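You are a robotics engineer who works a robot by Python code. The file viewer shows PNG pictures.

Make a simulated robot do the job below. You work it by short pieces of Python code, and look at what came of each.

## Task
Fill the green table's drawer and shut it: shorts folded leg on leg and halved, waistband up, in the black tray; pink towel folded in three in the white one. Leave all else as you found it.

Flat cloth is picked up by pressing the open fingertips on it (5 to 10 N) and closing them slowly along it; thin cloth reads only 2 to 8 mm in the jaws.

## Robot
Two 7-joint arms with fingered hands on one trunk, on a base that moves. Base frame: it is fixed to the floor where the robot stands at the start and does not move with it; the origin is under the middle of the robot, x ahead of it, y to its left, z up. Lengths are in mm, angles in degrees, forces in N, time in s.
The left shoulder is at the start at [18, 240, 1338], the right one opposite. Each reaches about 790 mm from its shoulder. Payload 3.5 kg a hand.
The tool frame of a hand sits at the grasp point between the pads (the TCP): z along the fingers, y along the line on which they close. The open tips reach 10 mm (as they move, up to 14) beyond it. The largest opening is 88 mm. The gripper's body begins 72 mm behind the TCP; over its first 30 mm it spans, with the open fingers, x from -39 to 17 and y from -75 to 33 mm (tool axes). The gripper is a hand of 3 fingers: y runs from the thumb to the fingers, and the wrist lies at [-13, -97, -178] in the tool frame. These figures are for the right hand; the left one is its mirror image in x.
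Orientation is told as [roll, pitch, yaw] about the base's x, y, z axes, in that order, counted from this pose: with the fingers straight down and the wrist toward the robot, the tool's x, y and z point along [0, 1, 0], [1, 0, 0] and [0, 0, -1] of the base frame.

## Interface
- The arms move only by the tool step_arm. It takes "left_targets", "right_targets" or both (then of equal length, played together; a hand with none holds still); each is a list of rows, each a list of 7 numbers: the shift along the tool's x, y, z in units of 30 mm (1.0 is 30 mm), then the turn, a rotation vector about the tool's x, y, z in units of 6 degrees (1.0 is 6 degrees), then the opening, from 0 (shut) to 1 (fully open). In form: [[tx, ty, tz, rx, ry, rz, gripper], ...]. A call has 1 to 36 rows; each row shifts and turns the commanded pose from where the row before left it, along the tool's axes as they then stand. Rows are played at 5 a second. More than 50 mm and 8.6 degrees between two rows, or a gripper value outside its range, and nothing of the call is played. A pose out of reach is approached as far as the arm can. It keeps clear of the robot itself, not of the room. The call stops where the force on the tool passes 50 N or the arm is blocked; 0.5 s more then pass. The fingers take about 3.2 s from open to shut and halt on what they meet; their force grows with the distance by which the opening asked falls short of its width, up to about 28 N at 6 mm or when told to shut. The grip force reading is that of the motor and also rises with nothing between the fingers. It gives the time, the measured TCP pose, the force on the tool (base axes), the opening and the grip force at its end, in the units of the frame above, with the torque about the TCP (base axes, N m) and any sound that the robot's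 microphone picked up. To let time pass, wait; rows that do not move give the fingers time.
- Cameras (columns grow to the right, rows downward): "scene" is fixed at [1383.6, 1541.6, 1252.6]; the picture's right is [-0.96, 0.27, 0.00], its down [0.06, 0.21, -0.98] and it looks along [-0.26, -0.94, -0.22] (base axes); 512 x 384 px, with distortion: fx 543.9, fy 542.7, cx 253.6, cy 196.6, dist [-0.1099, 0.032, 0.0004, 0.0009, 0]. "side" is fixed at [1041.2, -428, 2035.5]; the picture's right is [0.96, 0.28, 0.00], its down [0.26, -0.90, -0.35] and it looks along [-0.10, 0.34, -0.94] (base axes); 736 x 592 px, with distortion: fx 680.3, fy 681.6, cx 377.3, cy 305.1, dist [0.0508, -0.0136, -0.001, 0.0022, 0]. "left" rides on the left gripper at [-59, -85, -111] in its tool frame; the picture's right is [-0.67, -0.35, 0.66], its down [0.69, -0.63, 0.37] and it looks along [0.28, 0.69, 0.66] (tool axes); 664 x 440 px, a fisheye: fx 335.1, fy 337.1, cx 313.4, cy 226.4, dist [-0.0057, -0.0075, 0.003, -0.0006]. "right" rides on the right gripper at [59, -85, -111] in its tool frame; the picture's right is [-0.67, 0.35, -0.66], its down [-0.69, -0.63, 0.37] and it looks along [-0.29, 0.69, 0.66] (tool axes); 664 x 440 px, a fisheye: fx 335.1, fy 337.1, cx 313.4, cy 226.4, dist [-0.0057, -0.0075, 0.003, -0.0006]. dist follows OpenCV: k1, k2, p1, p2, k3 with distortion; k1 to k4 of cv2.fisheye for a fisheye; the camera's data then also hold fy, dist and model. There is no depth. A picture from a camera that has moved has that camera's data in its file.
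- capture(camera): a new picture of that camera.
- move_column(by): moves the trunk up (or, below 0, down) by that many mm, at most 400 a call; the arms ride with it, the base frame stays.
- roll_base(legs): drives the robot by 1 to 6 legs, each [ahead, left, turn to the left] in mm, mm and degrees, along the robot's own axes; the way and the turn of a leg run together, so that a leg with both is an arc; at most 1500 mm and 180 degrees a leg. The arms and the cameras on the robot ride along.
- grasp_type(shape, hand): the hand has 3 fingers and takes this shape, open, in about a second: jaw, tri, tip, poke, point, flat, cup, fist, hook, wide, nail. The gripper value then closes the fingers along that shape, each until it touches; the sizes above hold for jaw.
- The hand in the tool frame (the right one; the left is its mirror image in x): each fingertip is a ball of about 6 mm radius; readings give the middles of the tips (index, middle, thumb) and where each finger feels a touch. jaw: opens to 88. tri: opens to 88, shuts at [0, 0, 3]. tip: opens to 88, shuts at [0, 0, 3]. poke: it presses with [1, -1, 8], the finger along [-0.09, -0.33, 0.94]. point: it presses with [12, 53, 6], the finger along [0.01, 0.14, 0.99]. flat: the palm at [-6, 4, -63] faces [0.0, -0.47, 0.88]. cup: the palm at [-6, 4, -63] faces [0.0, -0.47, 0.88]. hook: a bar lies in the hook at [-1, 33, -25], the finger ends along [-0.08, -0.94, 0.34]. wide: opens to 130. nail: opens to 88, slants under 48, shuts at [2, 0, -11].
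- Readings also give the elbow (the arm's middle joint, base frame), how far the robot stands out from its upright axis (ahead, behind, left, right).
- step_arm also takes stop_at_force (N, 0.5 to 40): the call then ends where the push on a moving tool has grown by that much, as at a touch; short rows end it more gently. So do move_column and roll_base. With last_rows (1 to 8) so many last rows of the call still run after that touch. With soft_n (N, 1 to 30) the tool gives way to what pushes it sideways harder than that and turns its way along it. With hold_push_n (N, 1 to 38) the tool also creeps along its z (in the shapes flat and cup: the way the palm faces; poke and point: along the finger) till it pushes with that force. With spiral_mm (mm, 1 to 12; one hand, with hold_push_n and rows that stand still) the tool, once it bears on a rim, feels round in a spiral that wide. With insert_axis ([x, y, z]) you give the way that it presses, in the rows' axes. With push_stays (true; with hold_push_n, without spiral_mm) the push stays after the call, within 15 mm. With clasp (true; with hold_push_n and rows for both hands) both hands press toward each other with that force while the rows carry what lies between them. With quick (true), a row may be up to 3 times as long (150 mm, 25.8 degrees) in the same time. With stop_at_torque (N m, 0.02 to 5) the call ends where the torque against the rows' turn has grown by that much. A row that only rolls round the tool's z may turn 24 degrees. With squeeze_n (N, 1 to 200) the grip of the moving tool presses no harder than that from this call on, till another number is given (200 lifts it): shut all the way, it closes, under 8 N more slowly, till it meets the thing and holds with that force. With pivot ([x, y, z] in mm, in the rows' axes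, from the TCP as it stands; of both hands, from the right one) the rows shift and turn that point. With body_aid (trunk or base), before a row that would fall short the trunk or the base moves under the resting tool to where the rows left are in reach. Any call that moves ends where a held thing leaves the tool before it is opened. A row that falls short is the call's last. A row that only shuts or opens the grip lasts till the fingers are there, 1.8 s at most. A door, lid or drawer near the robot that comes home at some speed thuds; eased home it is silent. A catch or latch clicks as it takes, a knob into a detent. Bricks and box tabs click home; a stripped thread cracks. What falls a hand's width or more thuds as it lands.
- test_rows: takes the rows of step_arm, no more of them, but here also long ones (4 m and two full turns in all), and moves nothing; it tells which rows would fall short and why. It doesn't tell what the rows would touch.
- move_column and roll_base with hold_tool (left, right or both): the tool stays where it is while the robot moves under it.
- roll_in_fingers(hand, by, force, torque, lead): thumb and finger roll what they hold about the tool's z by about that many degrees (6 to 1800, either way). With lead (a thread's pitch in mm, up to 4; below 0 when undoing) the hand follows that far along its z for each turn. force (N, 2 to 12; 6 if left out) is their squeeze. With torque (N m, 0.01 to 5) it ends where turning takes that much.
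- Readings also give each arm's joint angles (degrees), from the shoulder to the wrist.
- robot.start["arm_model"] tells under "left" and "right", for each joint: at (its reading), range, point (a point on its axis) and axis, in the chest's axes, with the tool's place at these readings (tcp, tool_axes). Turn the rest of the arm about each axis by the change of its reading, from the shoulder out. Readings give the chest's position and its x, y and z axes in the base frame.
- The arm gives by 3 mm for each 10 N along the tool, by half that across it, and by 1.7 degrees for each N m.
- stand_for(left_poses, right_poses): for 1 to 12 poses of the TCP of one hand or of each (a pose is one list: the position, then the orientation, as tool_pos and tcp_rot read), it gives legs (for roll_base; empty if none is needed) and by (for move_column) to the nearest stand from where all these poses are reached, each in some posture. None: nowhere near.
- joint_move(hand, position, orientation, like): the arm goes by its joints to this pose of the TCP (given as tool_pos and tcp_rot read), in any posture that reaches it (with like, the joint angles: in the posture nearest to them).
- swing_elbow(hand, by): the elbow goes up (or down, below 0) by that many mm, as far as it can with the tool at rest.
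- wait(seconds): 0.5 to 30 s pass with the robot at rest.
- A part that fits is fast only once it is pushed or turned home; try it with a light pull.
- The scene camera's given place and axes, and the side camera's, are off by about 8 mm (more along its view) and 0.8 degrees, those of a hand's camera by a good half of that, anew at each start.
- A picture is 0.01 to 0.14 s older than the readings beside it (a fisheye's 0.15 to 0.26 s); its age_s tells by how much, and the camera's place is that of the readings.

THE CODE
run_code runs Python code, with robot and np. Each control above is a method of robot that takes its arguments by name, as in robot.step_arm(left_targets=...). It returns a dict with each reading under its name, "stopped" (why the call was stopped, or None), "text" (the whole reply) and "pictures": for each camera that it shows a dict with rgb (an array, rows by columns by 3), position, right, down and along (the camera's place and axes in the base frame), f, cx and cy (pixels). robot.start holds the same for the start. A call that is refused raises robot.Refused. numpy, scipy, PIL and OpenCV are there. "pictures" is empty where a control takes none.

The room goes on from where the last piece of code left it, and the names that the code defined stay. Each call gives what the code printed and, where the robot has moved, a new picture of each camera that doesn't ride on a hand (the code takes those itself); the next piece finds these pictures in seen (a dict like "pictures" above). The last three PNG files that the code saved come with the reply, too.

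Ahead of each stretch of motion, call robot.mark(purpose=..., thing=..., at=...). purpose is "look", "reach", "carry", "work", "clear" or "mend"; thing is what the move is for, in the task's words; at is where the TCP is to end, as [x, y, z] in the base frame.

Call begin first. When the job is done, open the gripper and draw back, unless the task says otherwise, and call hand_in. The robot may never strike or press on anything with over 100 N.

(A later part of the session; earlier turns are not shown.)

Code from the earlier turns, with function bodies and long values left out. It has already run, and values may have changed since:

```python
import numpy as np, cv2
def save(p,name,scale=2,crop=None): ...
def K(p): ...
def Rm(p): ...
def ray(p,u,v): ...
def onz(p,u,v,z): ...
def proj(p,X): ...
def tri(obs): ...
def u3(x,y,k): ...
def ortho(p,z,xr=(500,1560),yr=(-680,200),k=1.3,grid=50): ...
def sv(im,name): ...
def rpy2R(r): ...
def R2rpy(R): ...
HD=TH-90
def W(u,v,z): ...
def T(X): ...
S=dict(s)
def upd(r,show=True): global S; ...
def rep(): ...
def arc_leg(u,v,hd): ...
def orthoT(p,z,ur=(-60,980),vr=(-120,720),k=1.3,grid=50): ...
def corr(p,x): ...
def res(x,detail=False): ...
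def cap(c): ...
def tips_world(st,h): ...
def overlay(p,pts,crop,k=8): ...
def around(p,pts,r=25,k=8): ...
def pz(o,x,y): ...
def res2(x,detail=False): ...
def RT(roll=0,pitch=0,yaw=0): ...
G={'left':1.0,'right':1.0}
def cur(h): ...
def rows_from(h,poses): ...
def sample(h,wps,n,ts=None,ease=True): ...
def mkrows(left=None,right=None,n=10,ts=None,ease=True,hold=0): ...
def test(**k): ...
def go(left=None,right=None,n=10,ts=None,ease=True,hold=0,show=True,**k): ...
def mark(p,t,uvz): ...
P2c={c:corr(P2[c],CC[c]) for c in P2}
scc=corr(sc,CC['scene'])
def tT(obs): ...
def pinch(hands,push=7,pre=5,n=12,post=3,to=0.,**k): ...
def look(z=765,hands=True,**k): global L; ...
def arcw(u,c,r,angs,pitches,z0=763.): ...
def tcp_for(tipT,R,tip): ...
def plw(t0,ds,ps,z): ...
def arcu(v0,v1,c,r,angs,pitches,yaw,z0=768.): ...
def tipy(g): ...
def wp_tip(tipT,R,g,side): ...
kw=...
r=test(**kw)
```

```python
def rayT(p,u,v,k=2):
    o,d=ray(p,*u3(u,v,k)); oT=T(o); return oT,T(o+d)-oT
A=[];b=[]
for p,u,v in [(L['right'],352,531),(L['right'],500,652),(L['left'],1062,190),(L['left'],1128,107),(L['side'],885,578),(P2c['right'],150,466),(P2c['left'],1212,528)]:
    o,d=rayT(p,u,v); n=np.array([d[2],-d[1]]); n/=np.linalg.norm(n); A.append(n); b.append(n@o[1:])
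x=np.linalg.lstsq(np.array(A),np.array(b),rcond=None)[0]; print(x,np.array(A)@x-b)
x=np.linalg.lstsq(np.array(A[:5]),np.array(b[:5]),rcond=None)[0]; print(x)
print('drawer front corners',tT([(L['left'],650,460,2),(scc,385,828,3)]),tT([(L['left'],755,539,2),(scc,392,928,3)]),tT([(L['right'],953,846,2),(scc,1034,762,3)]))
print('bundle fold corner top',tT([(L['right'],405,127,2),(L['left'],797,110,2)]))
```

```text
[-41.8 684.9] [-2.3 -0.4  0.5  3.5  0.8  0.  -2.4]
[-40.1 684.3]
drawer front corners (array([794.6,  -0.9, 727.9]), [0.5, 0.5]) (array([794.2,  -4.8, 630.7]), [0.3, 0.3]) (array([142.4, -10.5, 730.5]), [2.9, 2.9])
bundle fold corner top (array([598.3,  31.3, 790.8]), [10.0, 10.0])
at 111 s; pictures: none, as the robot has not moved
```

```python
kw=dict(right=[((467,-58,702),RT(0,-45,0),.34),((467,-38,681.5),RT(0,-45,0),.34)],n=8)
r=test(**kw)
go(**kw,stop_at_force=8)
if S['stopped'] is None:
    r=upd(robot.step_arm(right_targets=[[0,0,0,0,0,0,0]]*2)); G['right']=0
    print(S['right_fingertips'])
    save(cap('right'),'c.png',2); save(cap('left'),'b.png',2)
```

```text
every row is in reach
right fingertips at the last pose, as now bent (base frame): [[1038.0, 109.0, 697.0], [1024.0, 108.0, 697.0], [1031.0, 144.0, 661.0]]
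t 114.7 stopped: None | base uv [ 656.6 -798.1] hd -86.7 trunk [-101.0, 354.0] chest z 1009.8
  left T [ 744.4 -218.7  833.3] rot [-0.2, -14.8, -87.0] F [0.7, -0.1, -0.7] w 86.7 gf 0.0 elbow [ 982.5 -446.9  825. ] q [62.4, 30.7, -31.9, 120.5, 56.6, -126.9, 97.9]
  right T [467.2 -38.2 681.4] rot [-0.3, -45.0, -86.6] F [-5.3, 3.9, 0.1] w 30.4 gf 0.0 elbow [ 334.2 -495.1  772. ] q [49.4, 26.2, -26.6, 71.1, -32.2, -33.4, 86.7]
  > right joints allow a turn about the tool's z of: [120.0, -310.0]
t 117.0 stopped: None | base uv [ 656.6 -798. ] hd -86.6 trunk [-101.0, 354.0] chest z 1009.5
  left T [ 744.2 -217.8  832.8] rot [-0.1, -14.7, -87.0] F [0.6, 1.0, -1.1] w 86.7 gf 0.0 elbow [ 982.5 -446.9  825. ] q [62.4, 30.7, -31.8, 120.7, 56.8, -127.2, 98.0]
  right T [466.4 -36.  677.3] rot [-0.3, -44.7, -86.7] F [-3.5, -2.0, -0.8] w 0.9 gf 28.2 elbow [ 336.2 -495.   772. ] q [49.5, 26.0, -26.6, 70.5, -32.8, -33.2, 87.0]
  > right_touch: [[5.2, 4.3, -3.5], -, [1.5, -2.3, -3.6]]
  > right joints allow a turn about the tool's z of: [120.0, -310.0]
[[4.2, 2.9, 2.4], [-6.1, 0.6, 1.0], [1.1, -3.0, 0.7]]
at 117 s; pictures: scene, side, c.png, b.png
```

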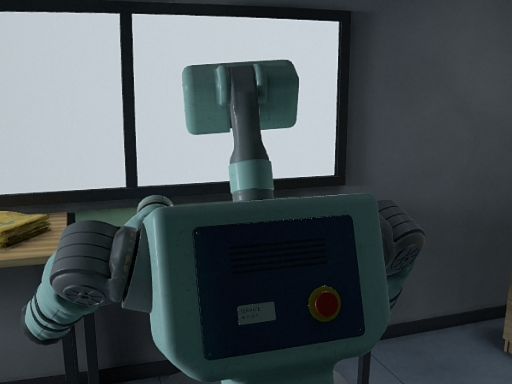

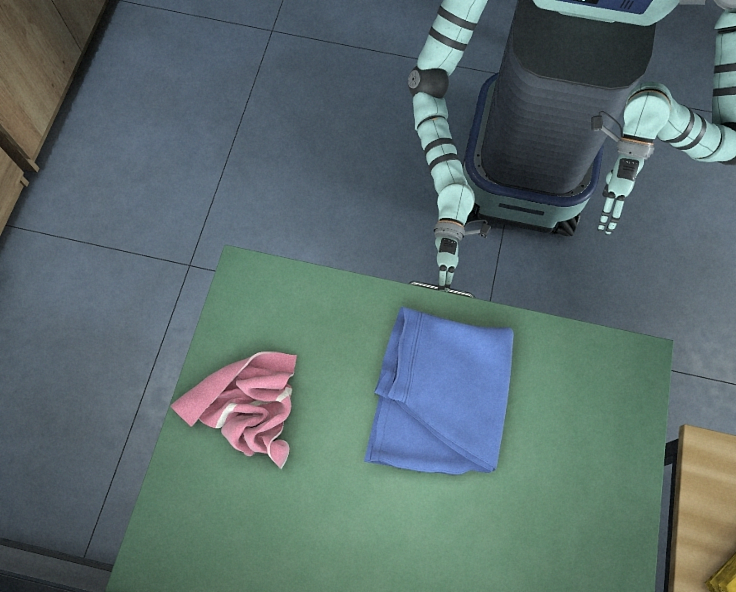

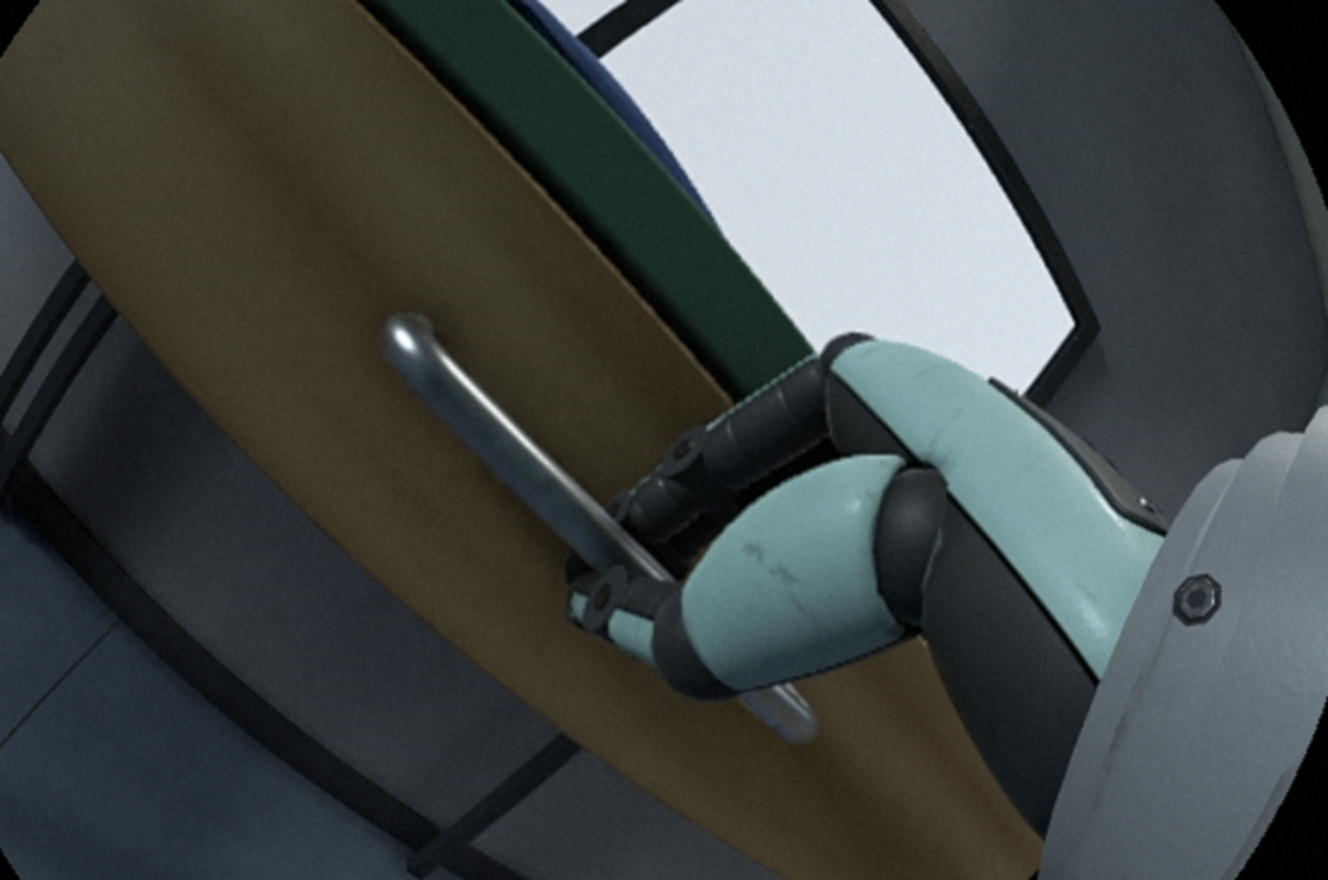

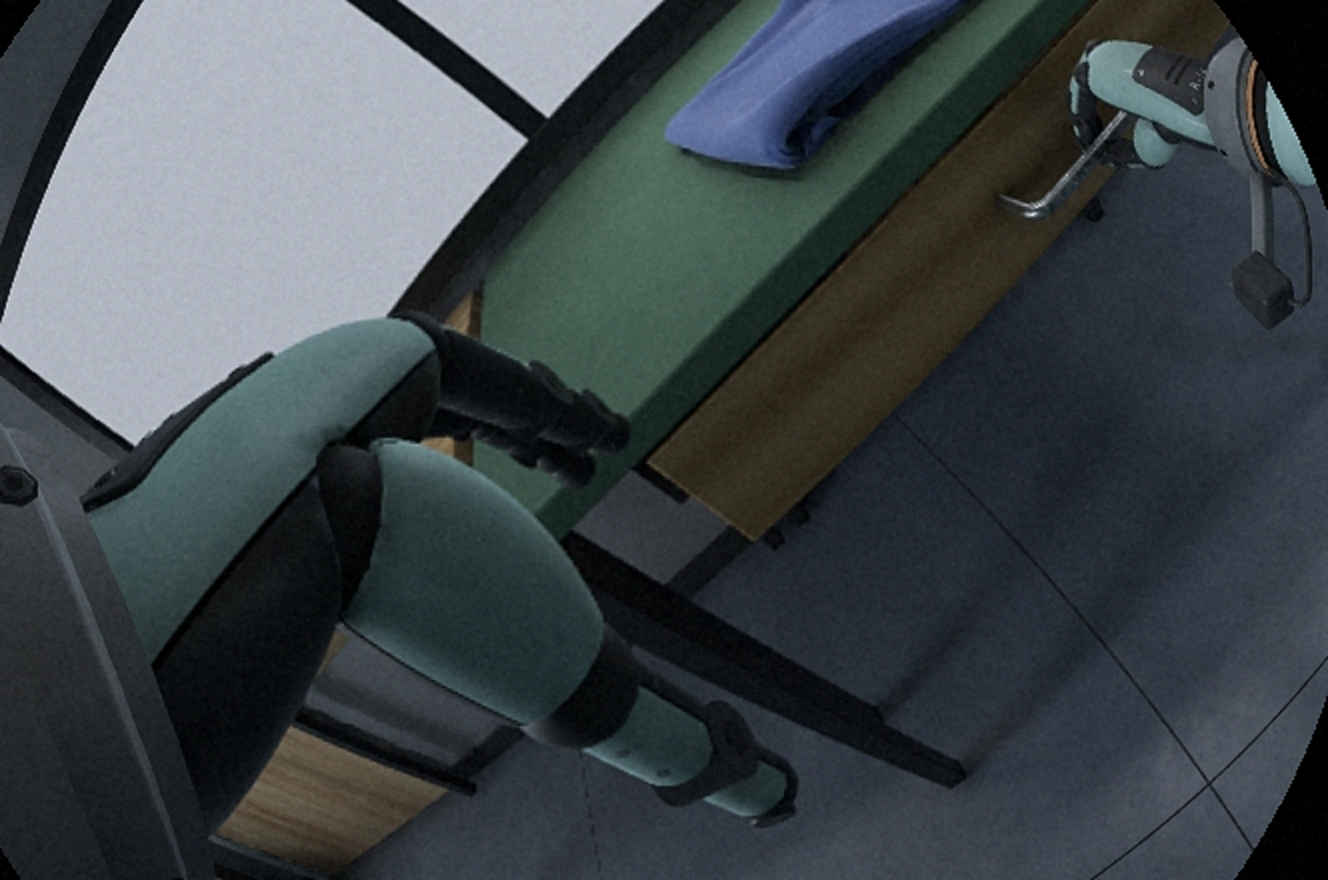

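```python
p=T(S['right_tool_pos'])
kw=dict(right=[(p+[-1.5,-250,0],None,0)],n=18)
r=test(**kw)
mark('work','drawer',p+[-1.5,-250,0])
go(**kw,soft_n=8)
look(vr=(-500,460),ur=(0,950),k=1.3,z=660)
```

```text
every row is in reach
right fingertips at the last pose, as now bent (base frame): [[1022.0, 374.0, 681.0], [1011.0, 376.0, 680.0], [1018.0, 379.0, 677.0]]
t 121.0 stopped: None | base uv [ 656.6 -798.1] hd -86.6 trunk [-101.0, 354.0] chest z 1009.7
  left T [ 744.4 -218.6  832.6] rot [-0.1, -14.7, -87.0] F [0.7, 0.9, -0.7] w 86.7 gf 0.0 elbow [ 982.5 -447.9  825. ] q [62.3, 30.8, -31.9, 120.5, 56.6, -126.8, 97.8]
  right T [ 465.3 -285.9  677.1] rot [-0.2, -44.7, -86.7] F [-2.7, -2.3, -0.8] w 0.7 gf 27.6 elbow [ 287.5 -718.1  725. ] q [6.7, 27.8, -25.0, 122.3, -36.7, -46.9, 79.4]
  > right_touch: [[5.4, 4.3, -4.2], -, [1.3, -2.2, -4.6]]
  > right joints allow a turn about the tool's z of: [50.0, -360.0]
at 121 s; pictures: scene, side, a.png, b.png, c.png
```

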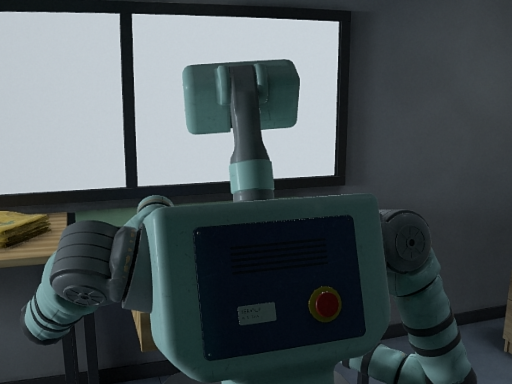

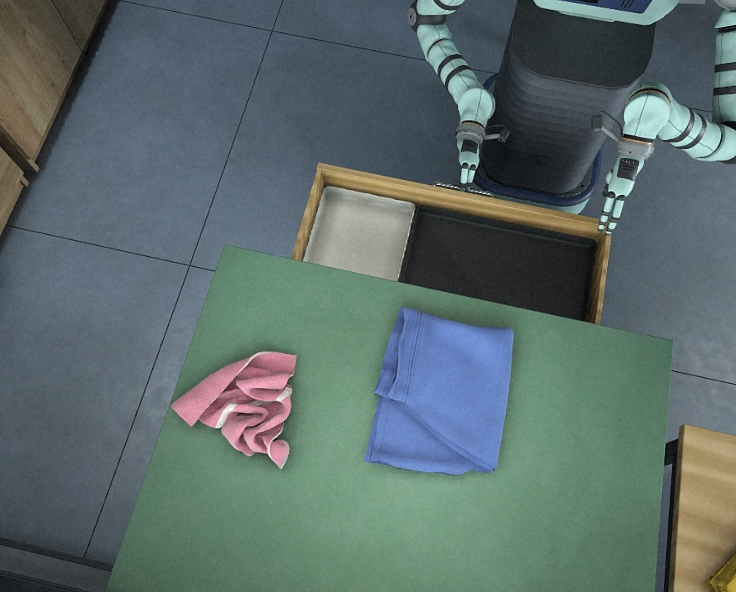

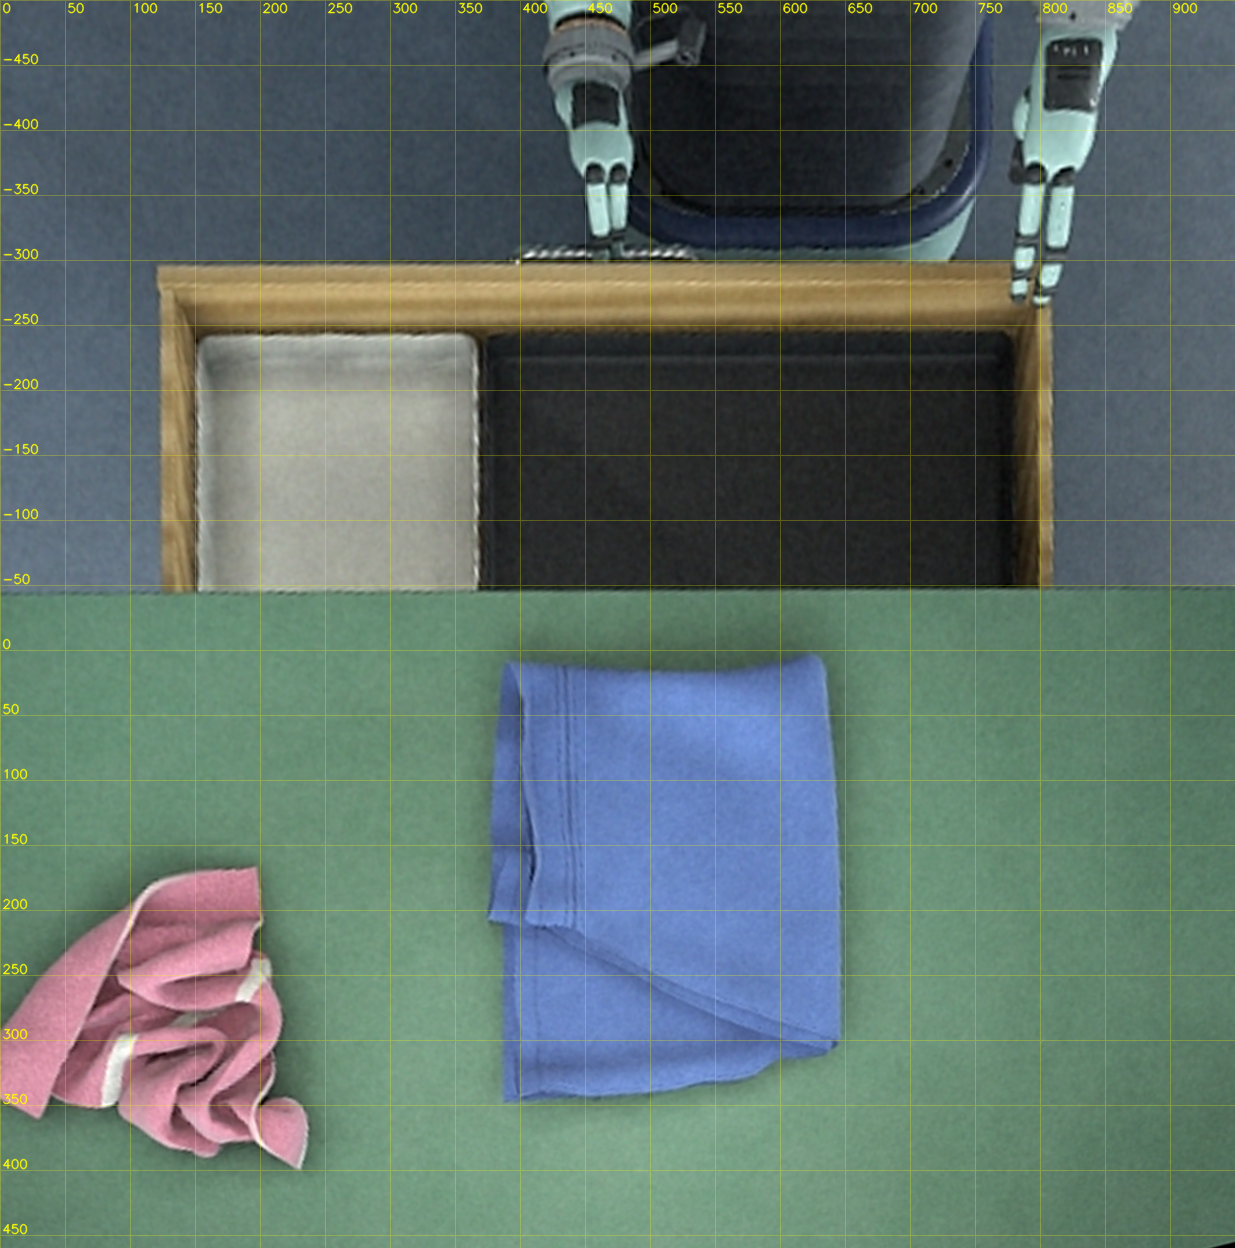

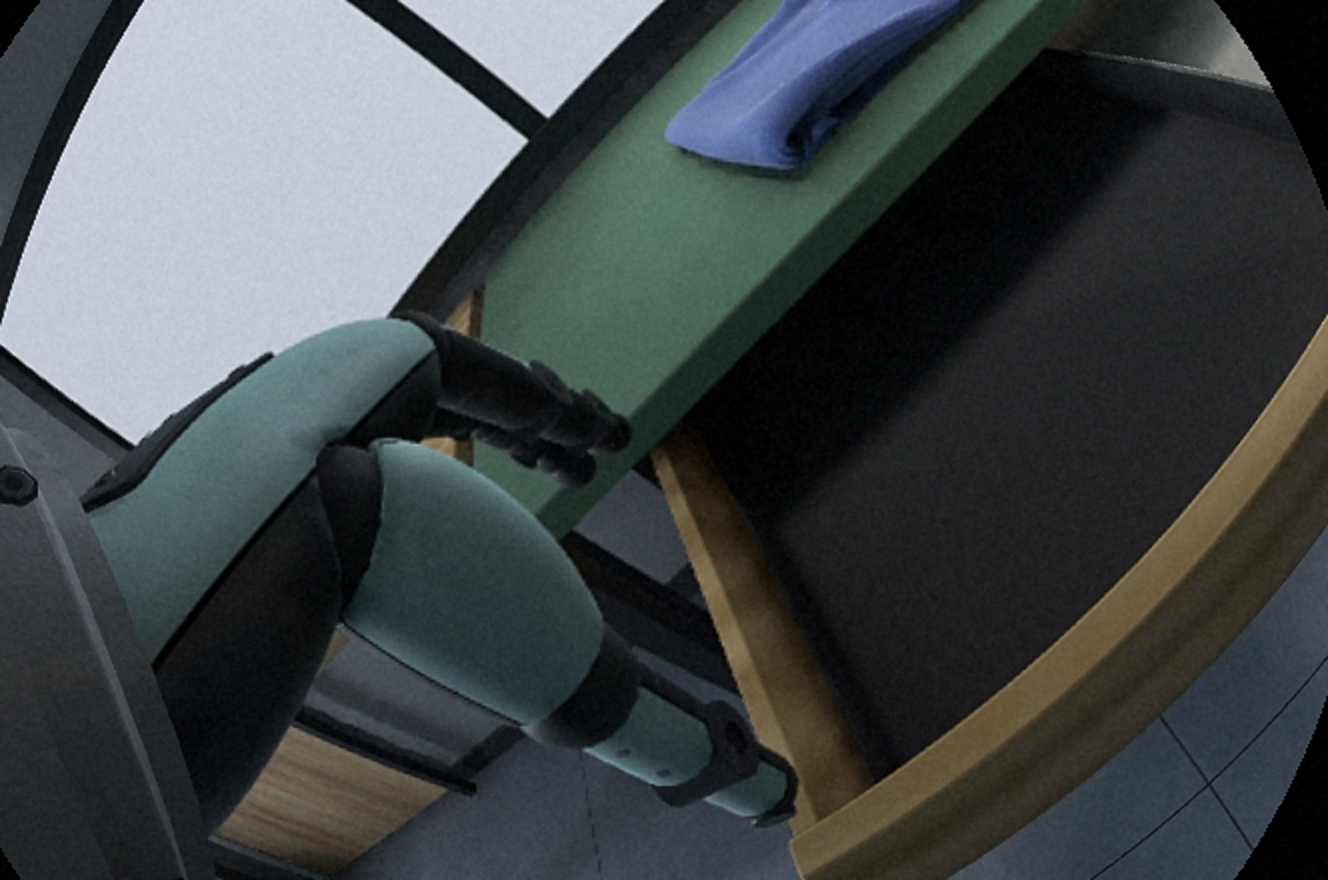

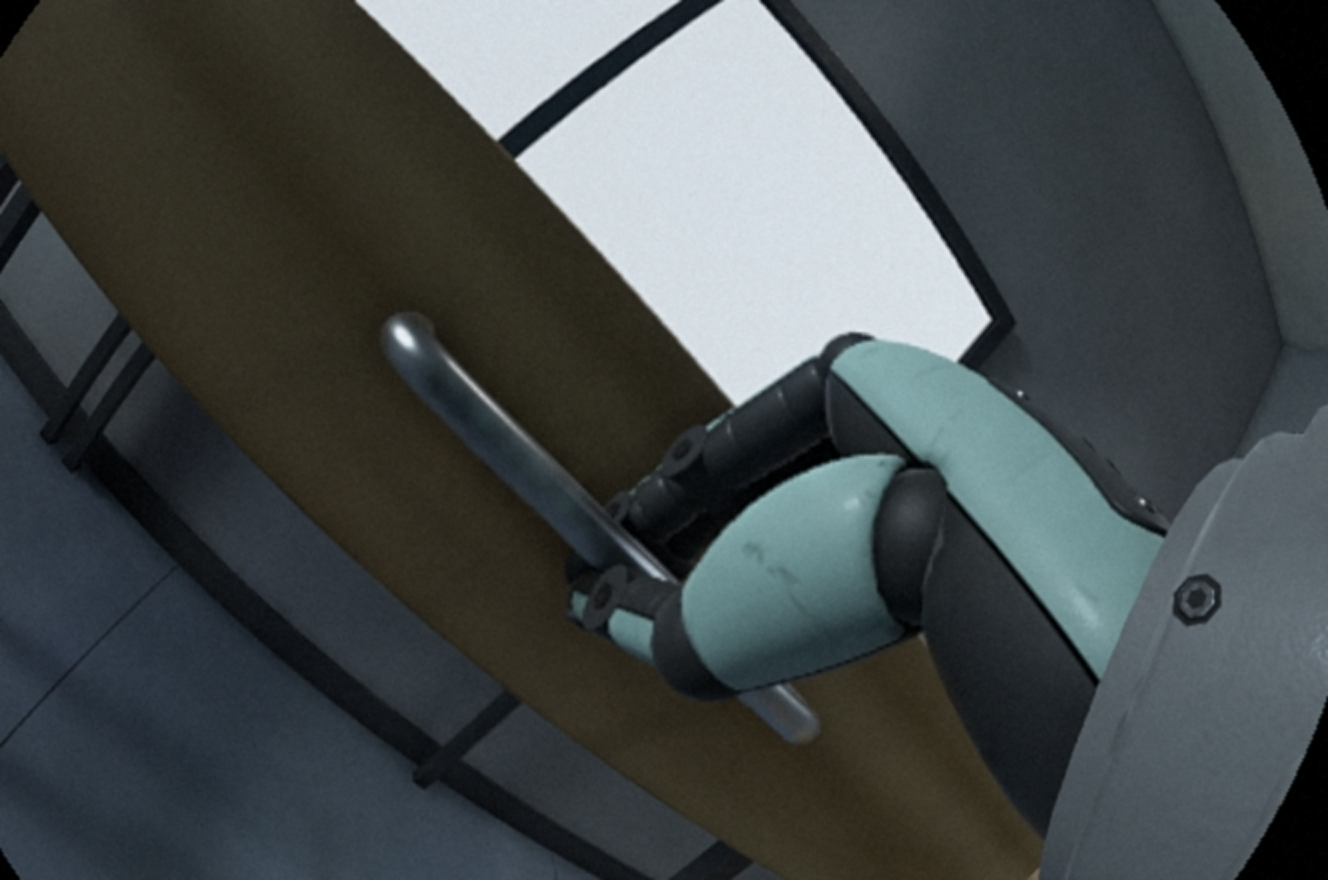

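```python
p=T(S['right_tool_pos'])
kw=dict(right=[(p+[-.8,-130,0],None,0)],n=16,ease=False)
r=test(**kw)
mark('work','drawer',p+[-1,-130,0])
go(**kw,stop_at_force=9)
look(vr=(-500,460),ur=(0,950),k=1.3,z=660)
```

```text
every row is in reach
right fingertips at the last pose, as now bent (base frame): [[1014.0, 504.0, 679.0], [1003.0, 506.0, 678.0], [1009.0, 509.0, 676.0]]
t 126.7 stopped: None | base uv [ 656.6 -798.1] hd -86.7 trunk [-101.0, 354.0] chest z 1010.0
  left T [ 744.5 -218.9  832.7] rot [-0.1, -14.7, -87.0] F [-0.2, -0.8, -0.6] w 86.7 gf 0.0 elbow [ 982.5 -447.9  825. ] q [62.3, 30.8, -32.0, 120.4, 56.5, -126.6, 97.7]
  right T [ 464.6 -416.   676.9] rot [-0.2, -44.8, -86.6] F [-4.2, -3.1, -0.2] w 0.7 gf 28.2 elbow [ 285.6 -844.4  771. ] q [-17.3, 28.7, -30.1, 134.6, -62.4, -42.8, 91.9]
  > right_touch: [[5.6, 3.9, -4.1], -, [1.4, -1.5, -4.1]]
  > right joints allow a turn about the tool's z of: [40.0, -90.0]
at 127 s; pictures: scene, side, a.png, b.png, c.png
```

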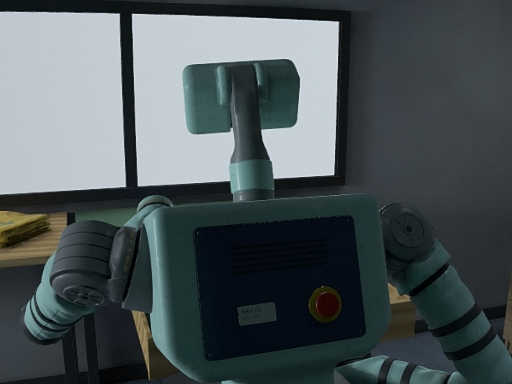

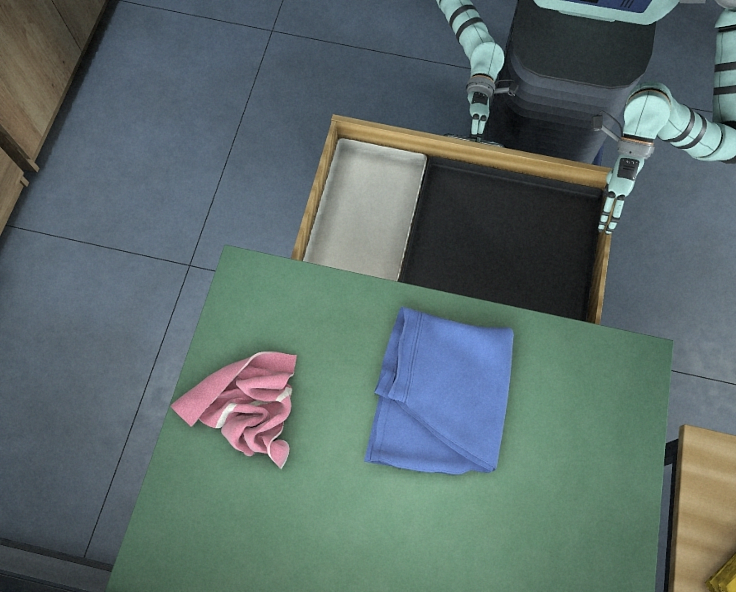

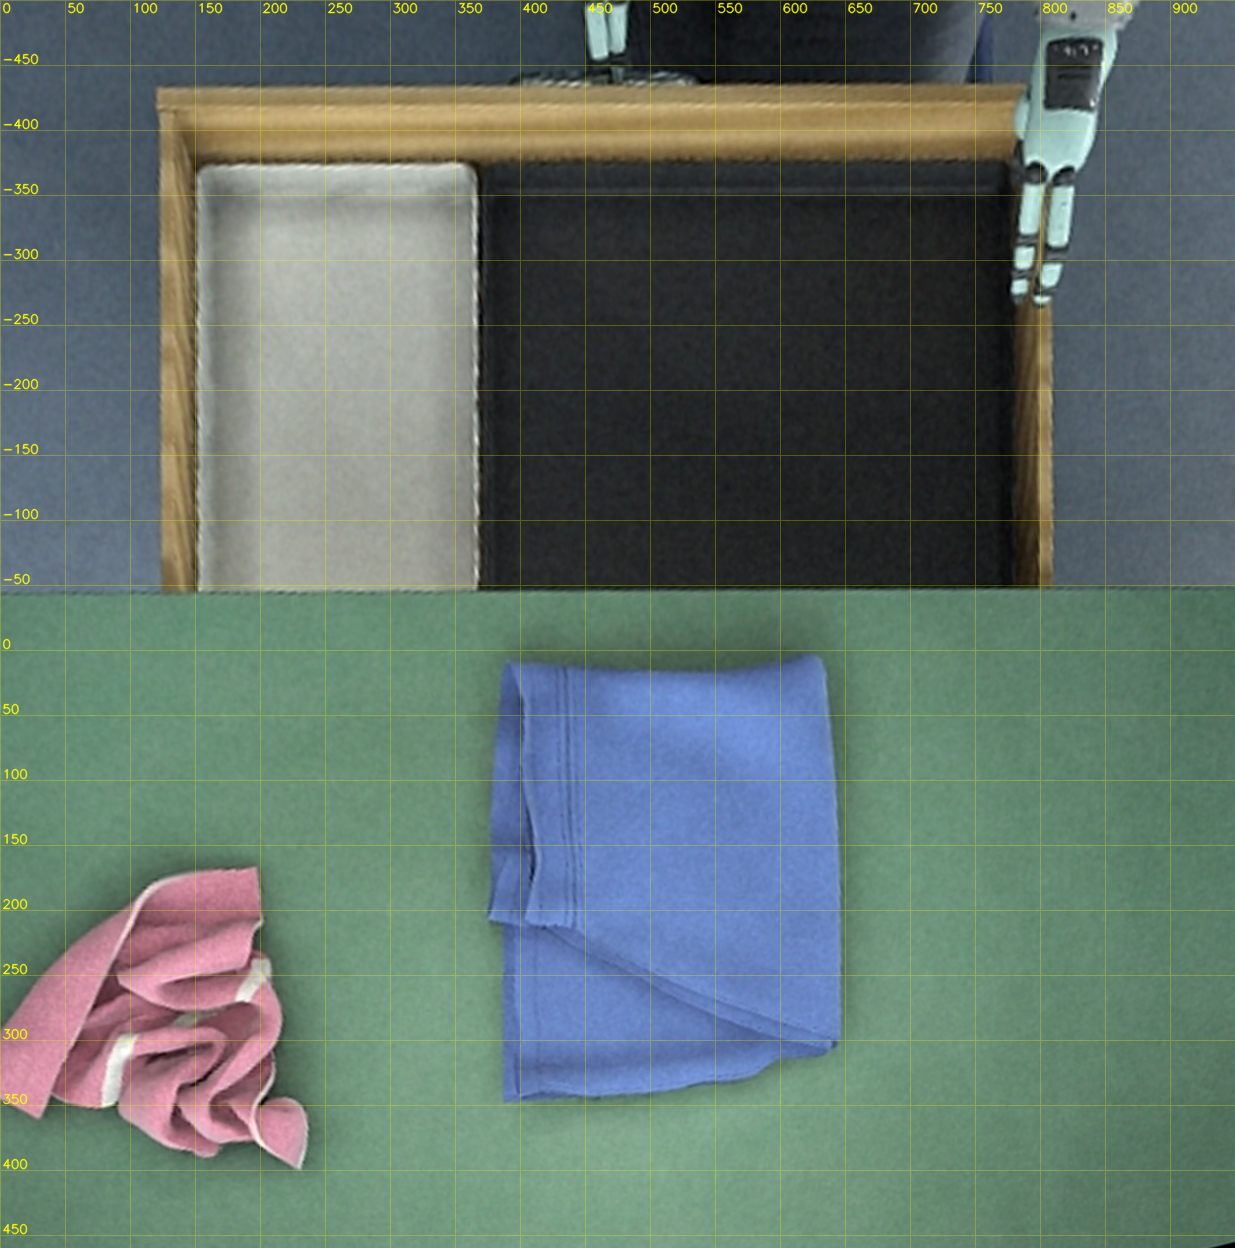

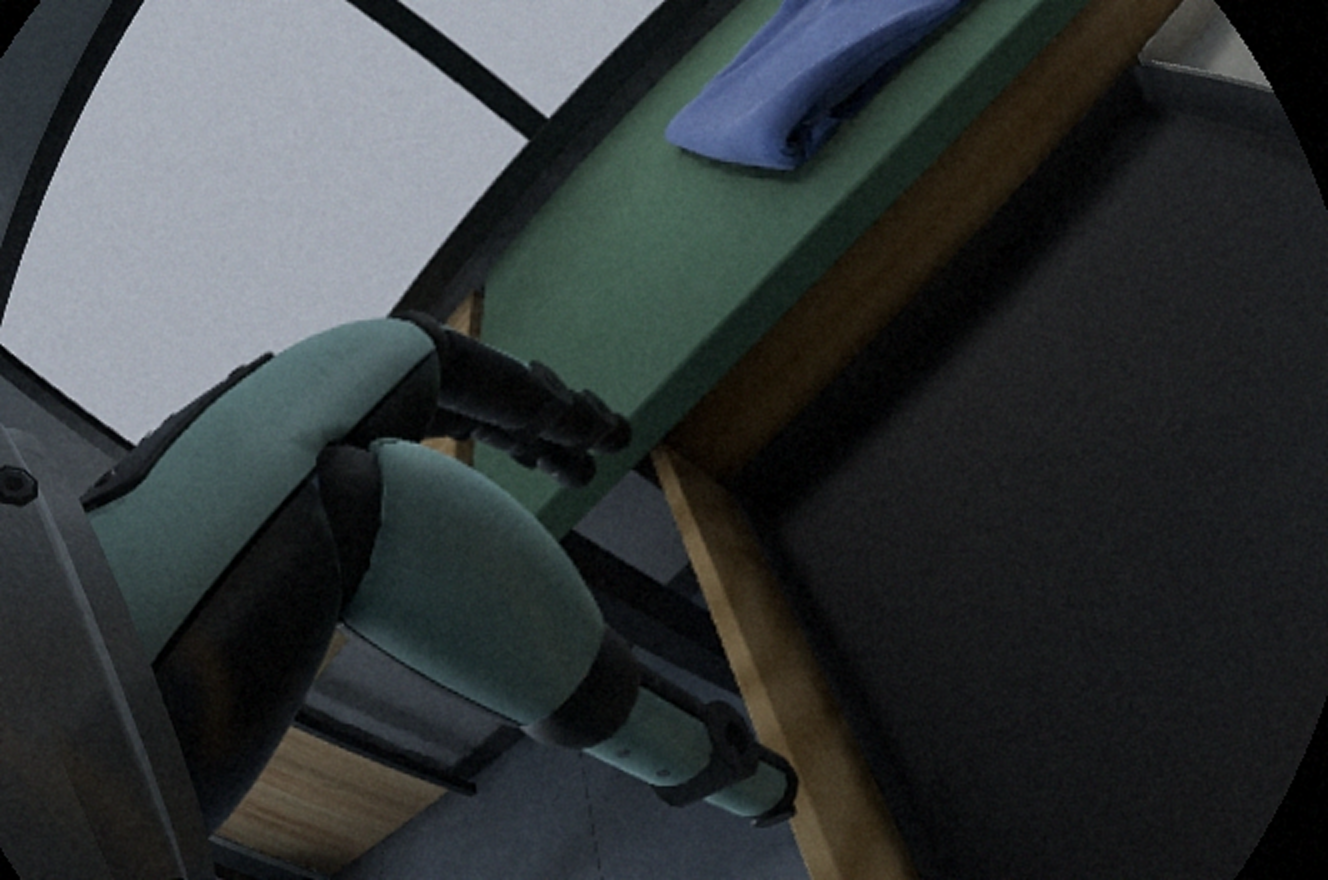

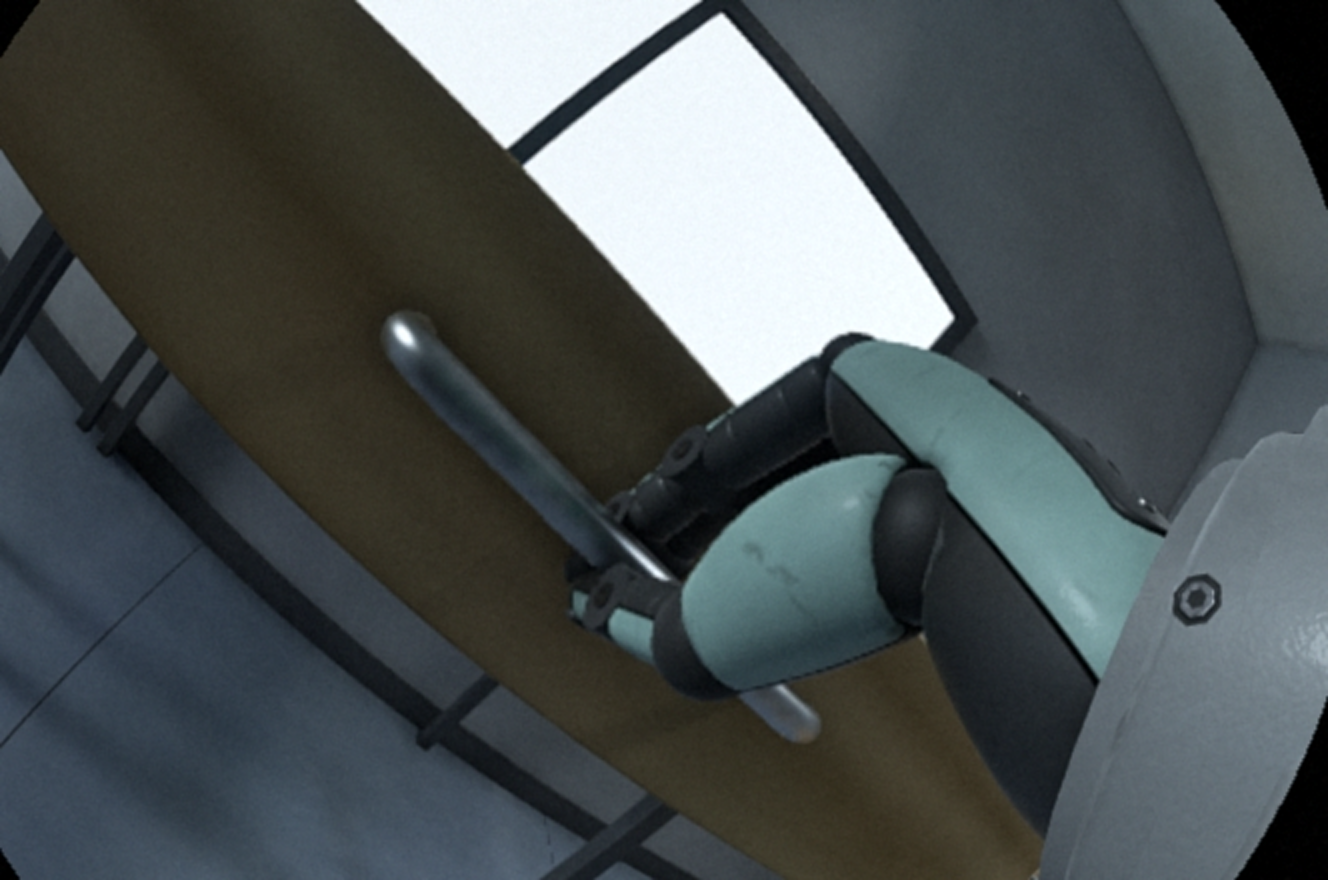

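```python
LD=dict(L)
def bright(p,g=.5): return (255*(p['rgb']/255.)**g).astype(np.uint8)
for z in(640,650,660,670,680,690):
    print(z,[T(onz(L['left'],*u3(u,v,2),z))[:2] for u,v in[(1143,62),(1268,89),(735,485),(1160,108),(1285,135)]],'side rim',T(onz(L['side'],412,230,z))[:2],T(onz(L['side'],380,146,z))[:2],'floor edge',T(onz(L['side'],380,158,z))[:2])
save(bright(L['left']),'b.png',2); save(bright(L['side']),'a.png',4,crop=(280,100,640,340))
```

```text
640 [array([324.3,  38.8]), array([324.3, -80.2]), array([785.7,  39.4]), array([375. ,  -9.1]), array([ 366.1, -112.5])] side rim [ 371.8 -184.8] [ 249.5 -384.7] floor edge [ 257.1 -352.5]
650 [array([337.4,  25.9]), array([337.3, -88.9]), array([782.3,  26.4]), array([386.2, -20.3]), array([ 377.6, -120. ])] side rim [ 372.3 -179.8] [ 250.9 -378.3] floor edge [ 258.5 -346.4]
660 [array([350.4,  12.9]), array([350.4, -97.6]), array([778.8,  13.4]), array([397.5, -31.6]), array([ 389.2, -127.6])] side rim [ 372.9 -174.8] [ 252.4 -371.9] floor edge [ 259.8 -340.2]
670 [array([363.5,  -0. ]), array([ 363.5, -106.3]), array([775.4,   0.4]), array([408.7, -42.8]), array([ 400.8, -135.1])] side rim [ 373.4 -169.9] [ 253.8 -365.5] floor edge [ 261.2 -334. ]
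680 [array([376.5, -13. ]), array([ 376.5, -115. ]), array([772. , -12.5]), array([420. , -54.1]), array([ 412.3, -142.7])] side rim [ 374.  -164.9] [ 255.2 -359.1] floor edge [ 262.6 -327.8]
690 [array([389.6, -26. ]), array([ 389.6, -123.7]), array([768.5, -25.5]), array([431.2, -65.3]), array([ 423.9, -150.2])] side rim [ 374.5 -159.9] [ 256.7 -352.7] floor edge [ 264.  -321.7]
at 127 s; pictures: b.png, a.png
```

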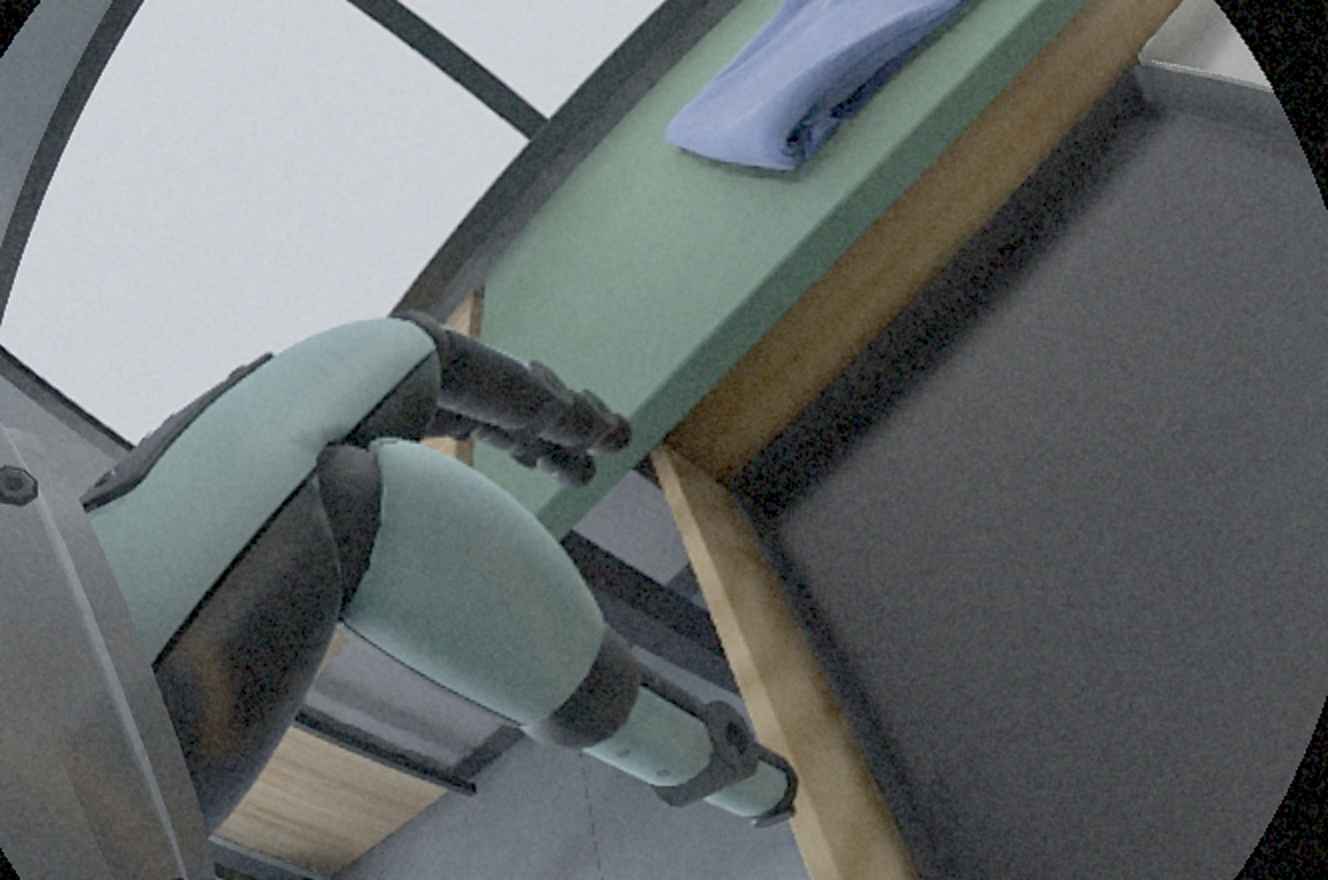

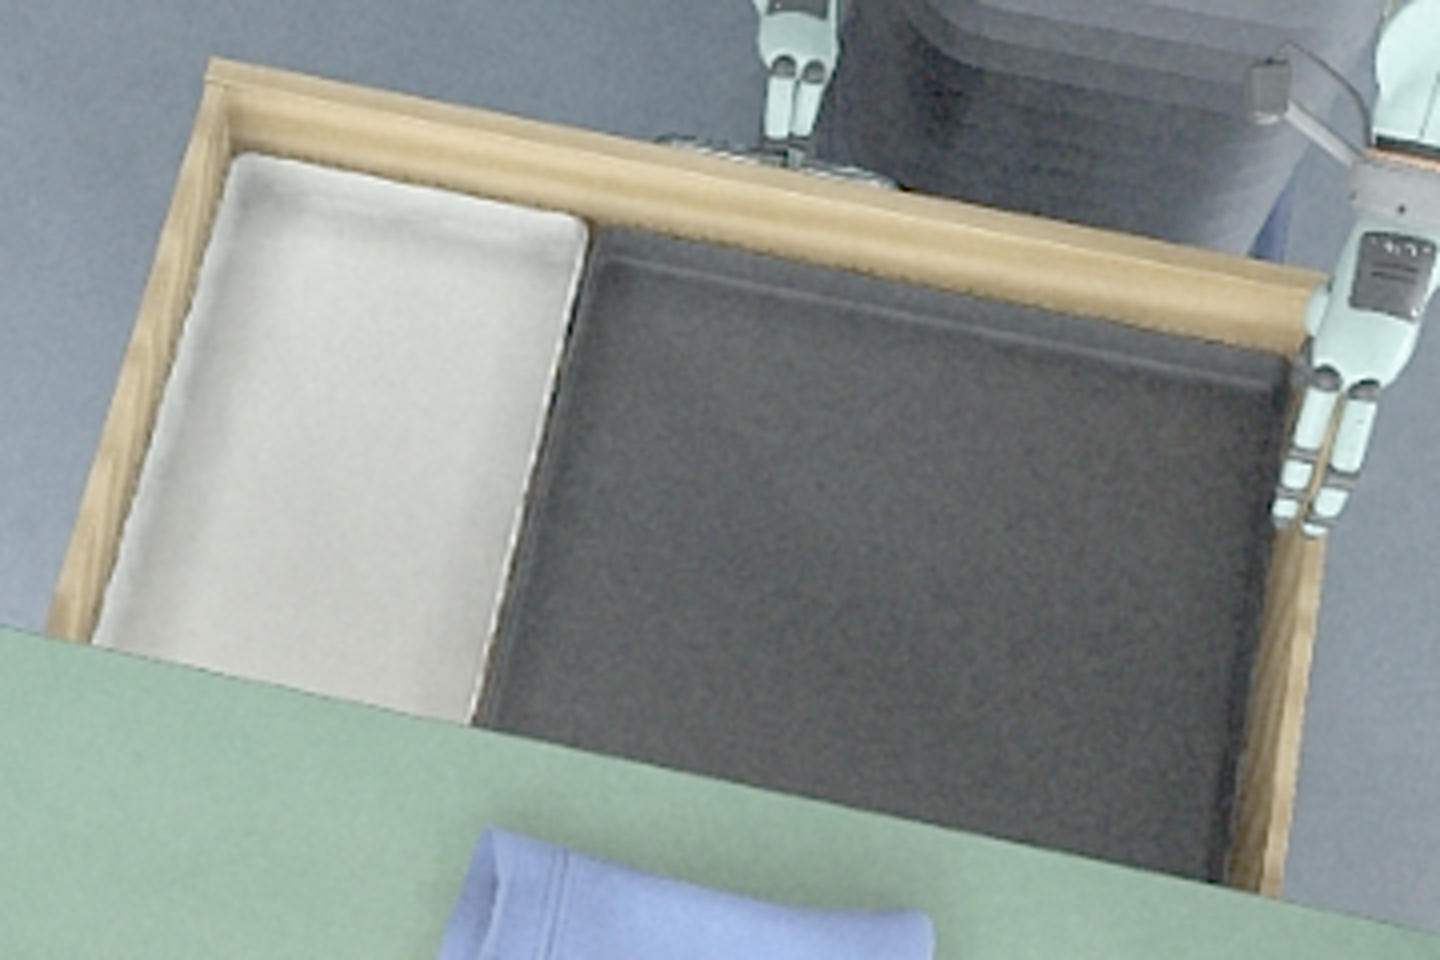

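```python
print('plate edge',[T(onz(L['side'],575,82,z)) for z in(700,740,780)])
mark('clear','drawer',(465,-434,700))
upd(robot.step_arm(right_targets=[[0,0,0,0,0,0,.34]]),False); G['right']=.34
kw=dict(right=[((463,-436,699),RT(0,-47,0),.36),((460,-425,768),RT(0,-58,0),.5),((480,-310,815),RT(0,-42,5),.8),((540,-75,835),RT(0,-15,12),1.)],
        left=[((744,-215,833),RT(0,-15,0)),((742,-200,834),RT(0,-15,-2)),((732,-150,835),RT(0,-15,-7)),((707,-75,840),RT(0,-15,-12),1.)],n=22,ts=[.6,1.6,2.8,4.6])
r=test(**kw)
```

```text
plate edge [array([ 667.3, -620.9,  700. ]), array([ 660.9, -587.1,  740. ]), array([ 654.4, -553.4,  780. ])]
right hand would fall short: row 9, 10, 11, 12, 13, 14, 15, 16, 17, 18, 19, 20, 21, 22 (row 9: joint 4 at its end (1 is at the shoulder); short by 16.0 mm and 2.0 degrees; another posture of the arm reaches the last pose; with body_aid the robot looks for a place from which the rows are in reach)
left fingertips at the last pose, as now bent (base frame): [[1258.0, 133.0, 850.0], [1272.0, 128.0, 849.0], [1277.0, 226.0, 826.0]]
right fingertips at the last pose, as now bent (base frame): [[1111.0, 153.0, 840.0], [1098.0, 149.0, 841.0], [1095.0, 192.0, 831.0]]
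at 129 s; pictures: scene, side
```

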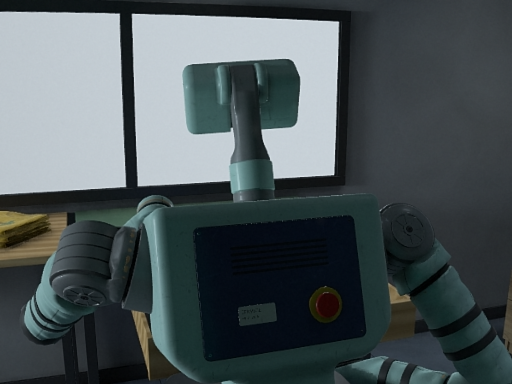

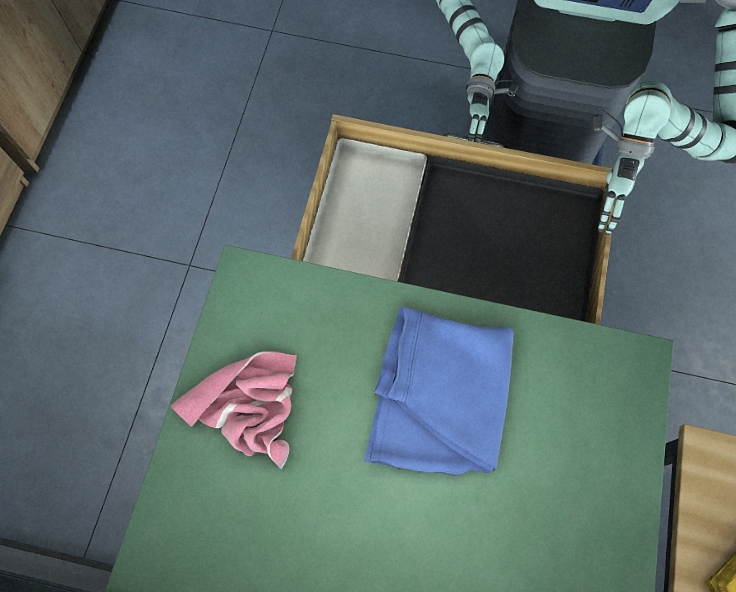

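```python
kw=dict(right=[((463,-438,697),RT(0,-52,0),.36),((462,-420,772),RT(0,-72,0),.4),((478,-300,800),RT(0,-62,5),.6),((512,-170,822),RT(0,-38,9),.85),((540,-62,835),RT(0,-15,12),1.)],
        left=[((744,-215,833),RT(0,-15,0)),((742,-200,834),RT(0,-15,-2)),((735,-160,835),RT(0,-15,-6)),((722,-110,838),RT(0,-15,-9)),((707,-62,840),RT(0,-15,-12),1.)],n=24,ts=[.7,1.8,2.7,3.7,4.7])
r=test(**kw)
if 'every row' in r['text']:
    mark('reach','shorts',(425,88,785))
    go(**kw)
    upd(robot.roll_base(legs=[arc_leg(541,-660,HD)]))
    print(S['stands out'])
    look(vr=(-300,460),ur=(200,900),k=1.6,z=770)
```

```text
every row is in reach
left fingertips at the last pose, as now bent (base frame): [[1259.0, 120.0, 850.0], [1273.0, 115.0, 849.0], [1278.0, 213.0, 826.0]]
right fingertips at the last pose, as now bent (base frame): [[1112.0, 140.0, 840.0], [1098.0, 136.0, 841.0], [1095.0, 179.0, 831.0]]
t 134.3 stopped: None | base uv [ 656.6 -798.1] hd -86.7 trunk [-101.0, 354.0] chest z 1010.4
  left T [707.4 -62.4 839.4] rot [0.2, -14.9, -98.7] F [1.3, -1.3, -0.5] w 86.7 gf 0.1 elbow [ 940.5 -394.1  898. ] q [80.2, 28.0, -35.6, 78.2, 49.8, -82.7, 61.2]
  right T [538.  -64.5 838.8] rot [-0.2, -15.1, -75.1] F [-3.3, 1.3, -0.1] w 85.6 gf 0.0 elbow [ 345.6 -413.4  865. ] q [71.1, 30.4, -22.0, 84.6, 50.3, -86.2, 51.5]
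  > left joints allow a turn about the tool's z of: [80.0, -80.0]
  > right joints allow a turn about the tool's z of: [100.0, -90.0]
t 136.4 stopped: None | base uv [ 543.1 -662.1] hd -86.5 trunk [-101.0, 353.0] chest z 1010.5
  left T [592.6  77.  840.2] rot [0.2, -15.0, -98.7] F [0.3, -0.6, -2.5] w 86.7 gf 0.0 elbow [ 824.5 -255.4  898. ] q [80.2, 28.0, -35.6, 78.1, 49.8, -82.7, 61.2]
  right T [423.4  74.7 839.4] rot [-0.2, -15.3, -75.1] F [-2.4, 0.0, 0.1] w 85.6 gf 0.0 elbow [ 229.7 -274.6  865. ] q [71.0, 30.4, -22.0, 84.7, 50.1, -86.2, 51.6]
[800.0, 260.0, 360.0, 390.0]
at 136 s; pictures: scene, side, a.png, b.png, c.png
```

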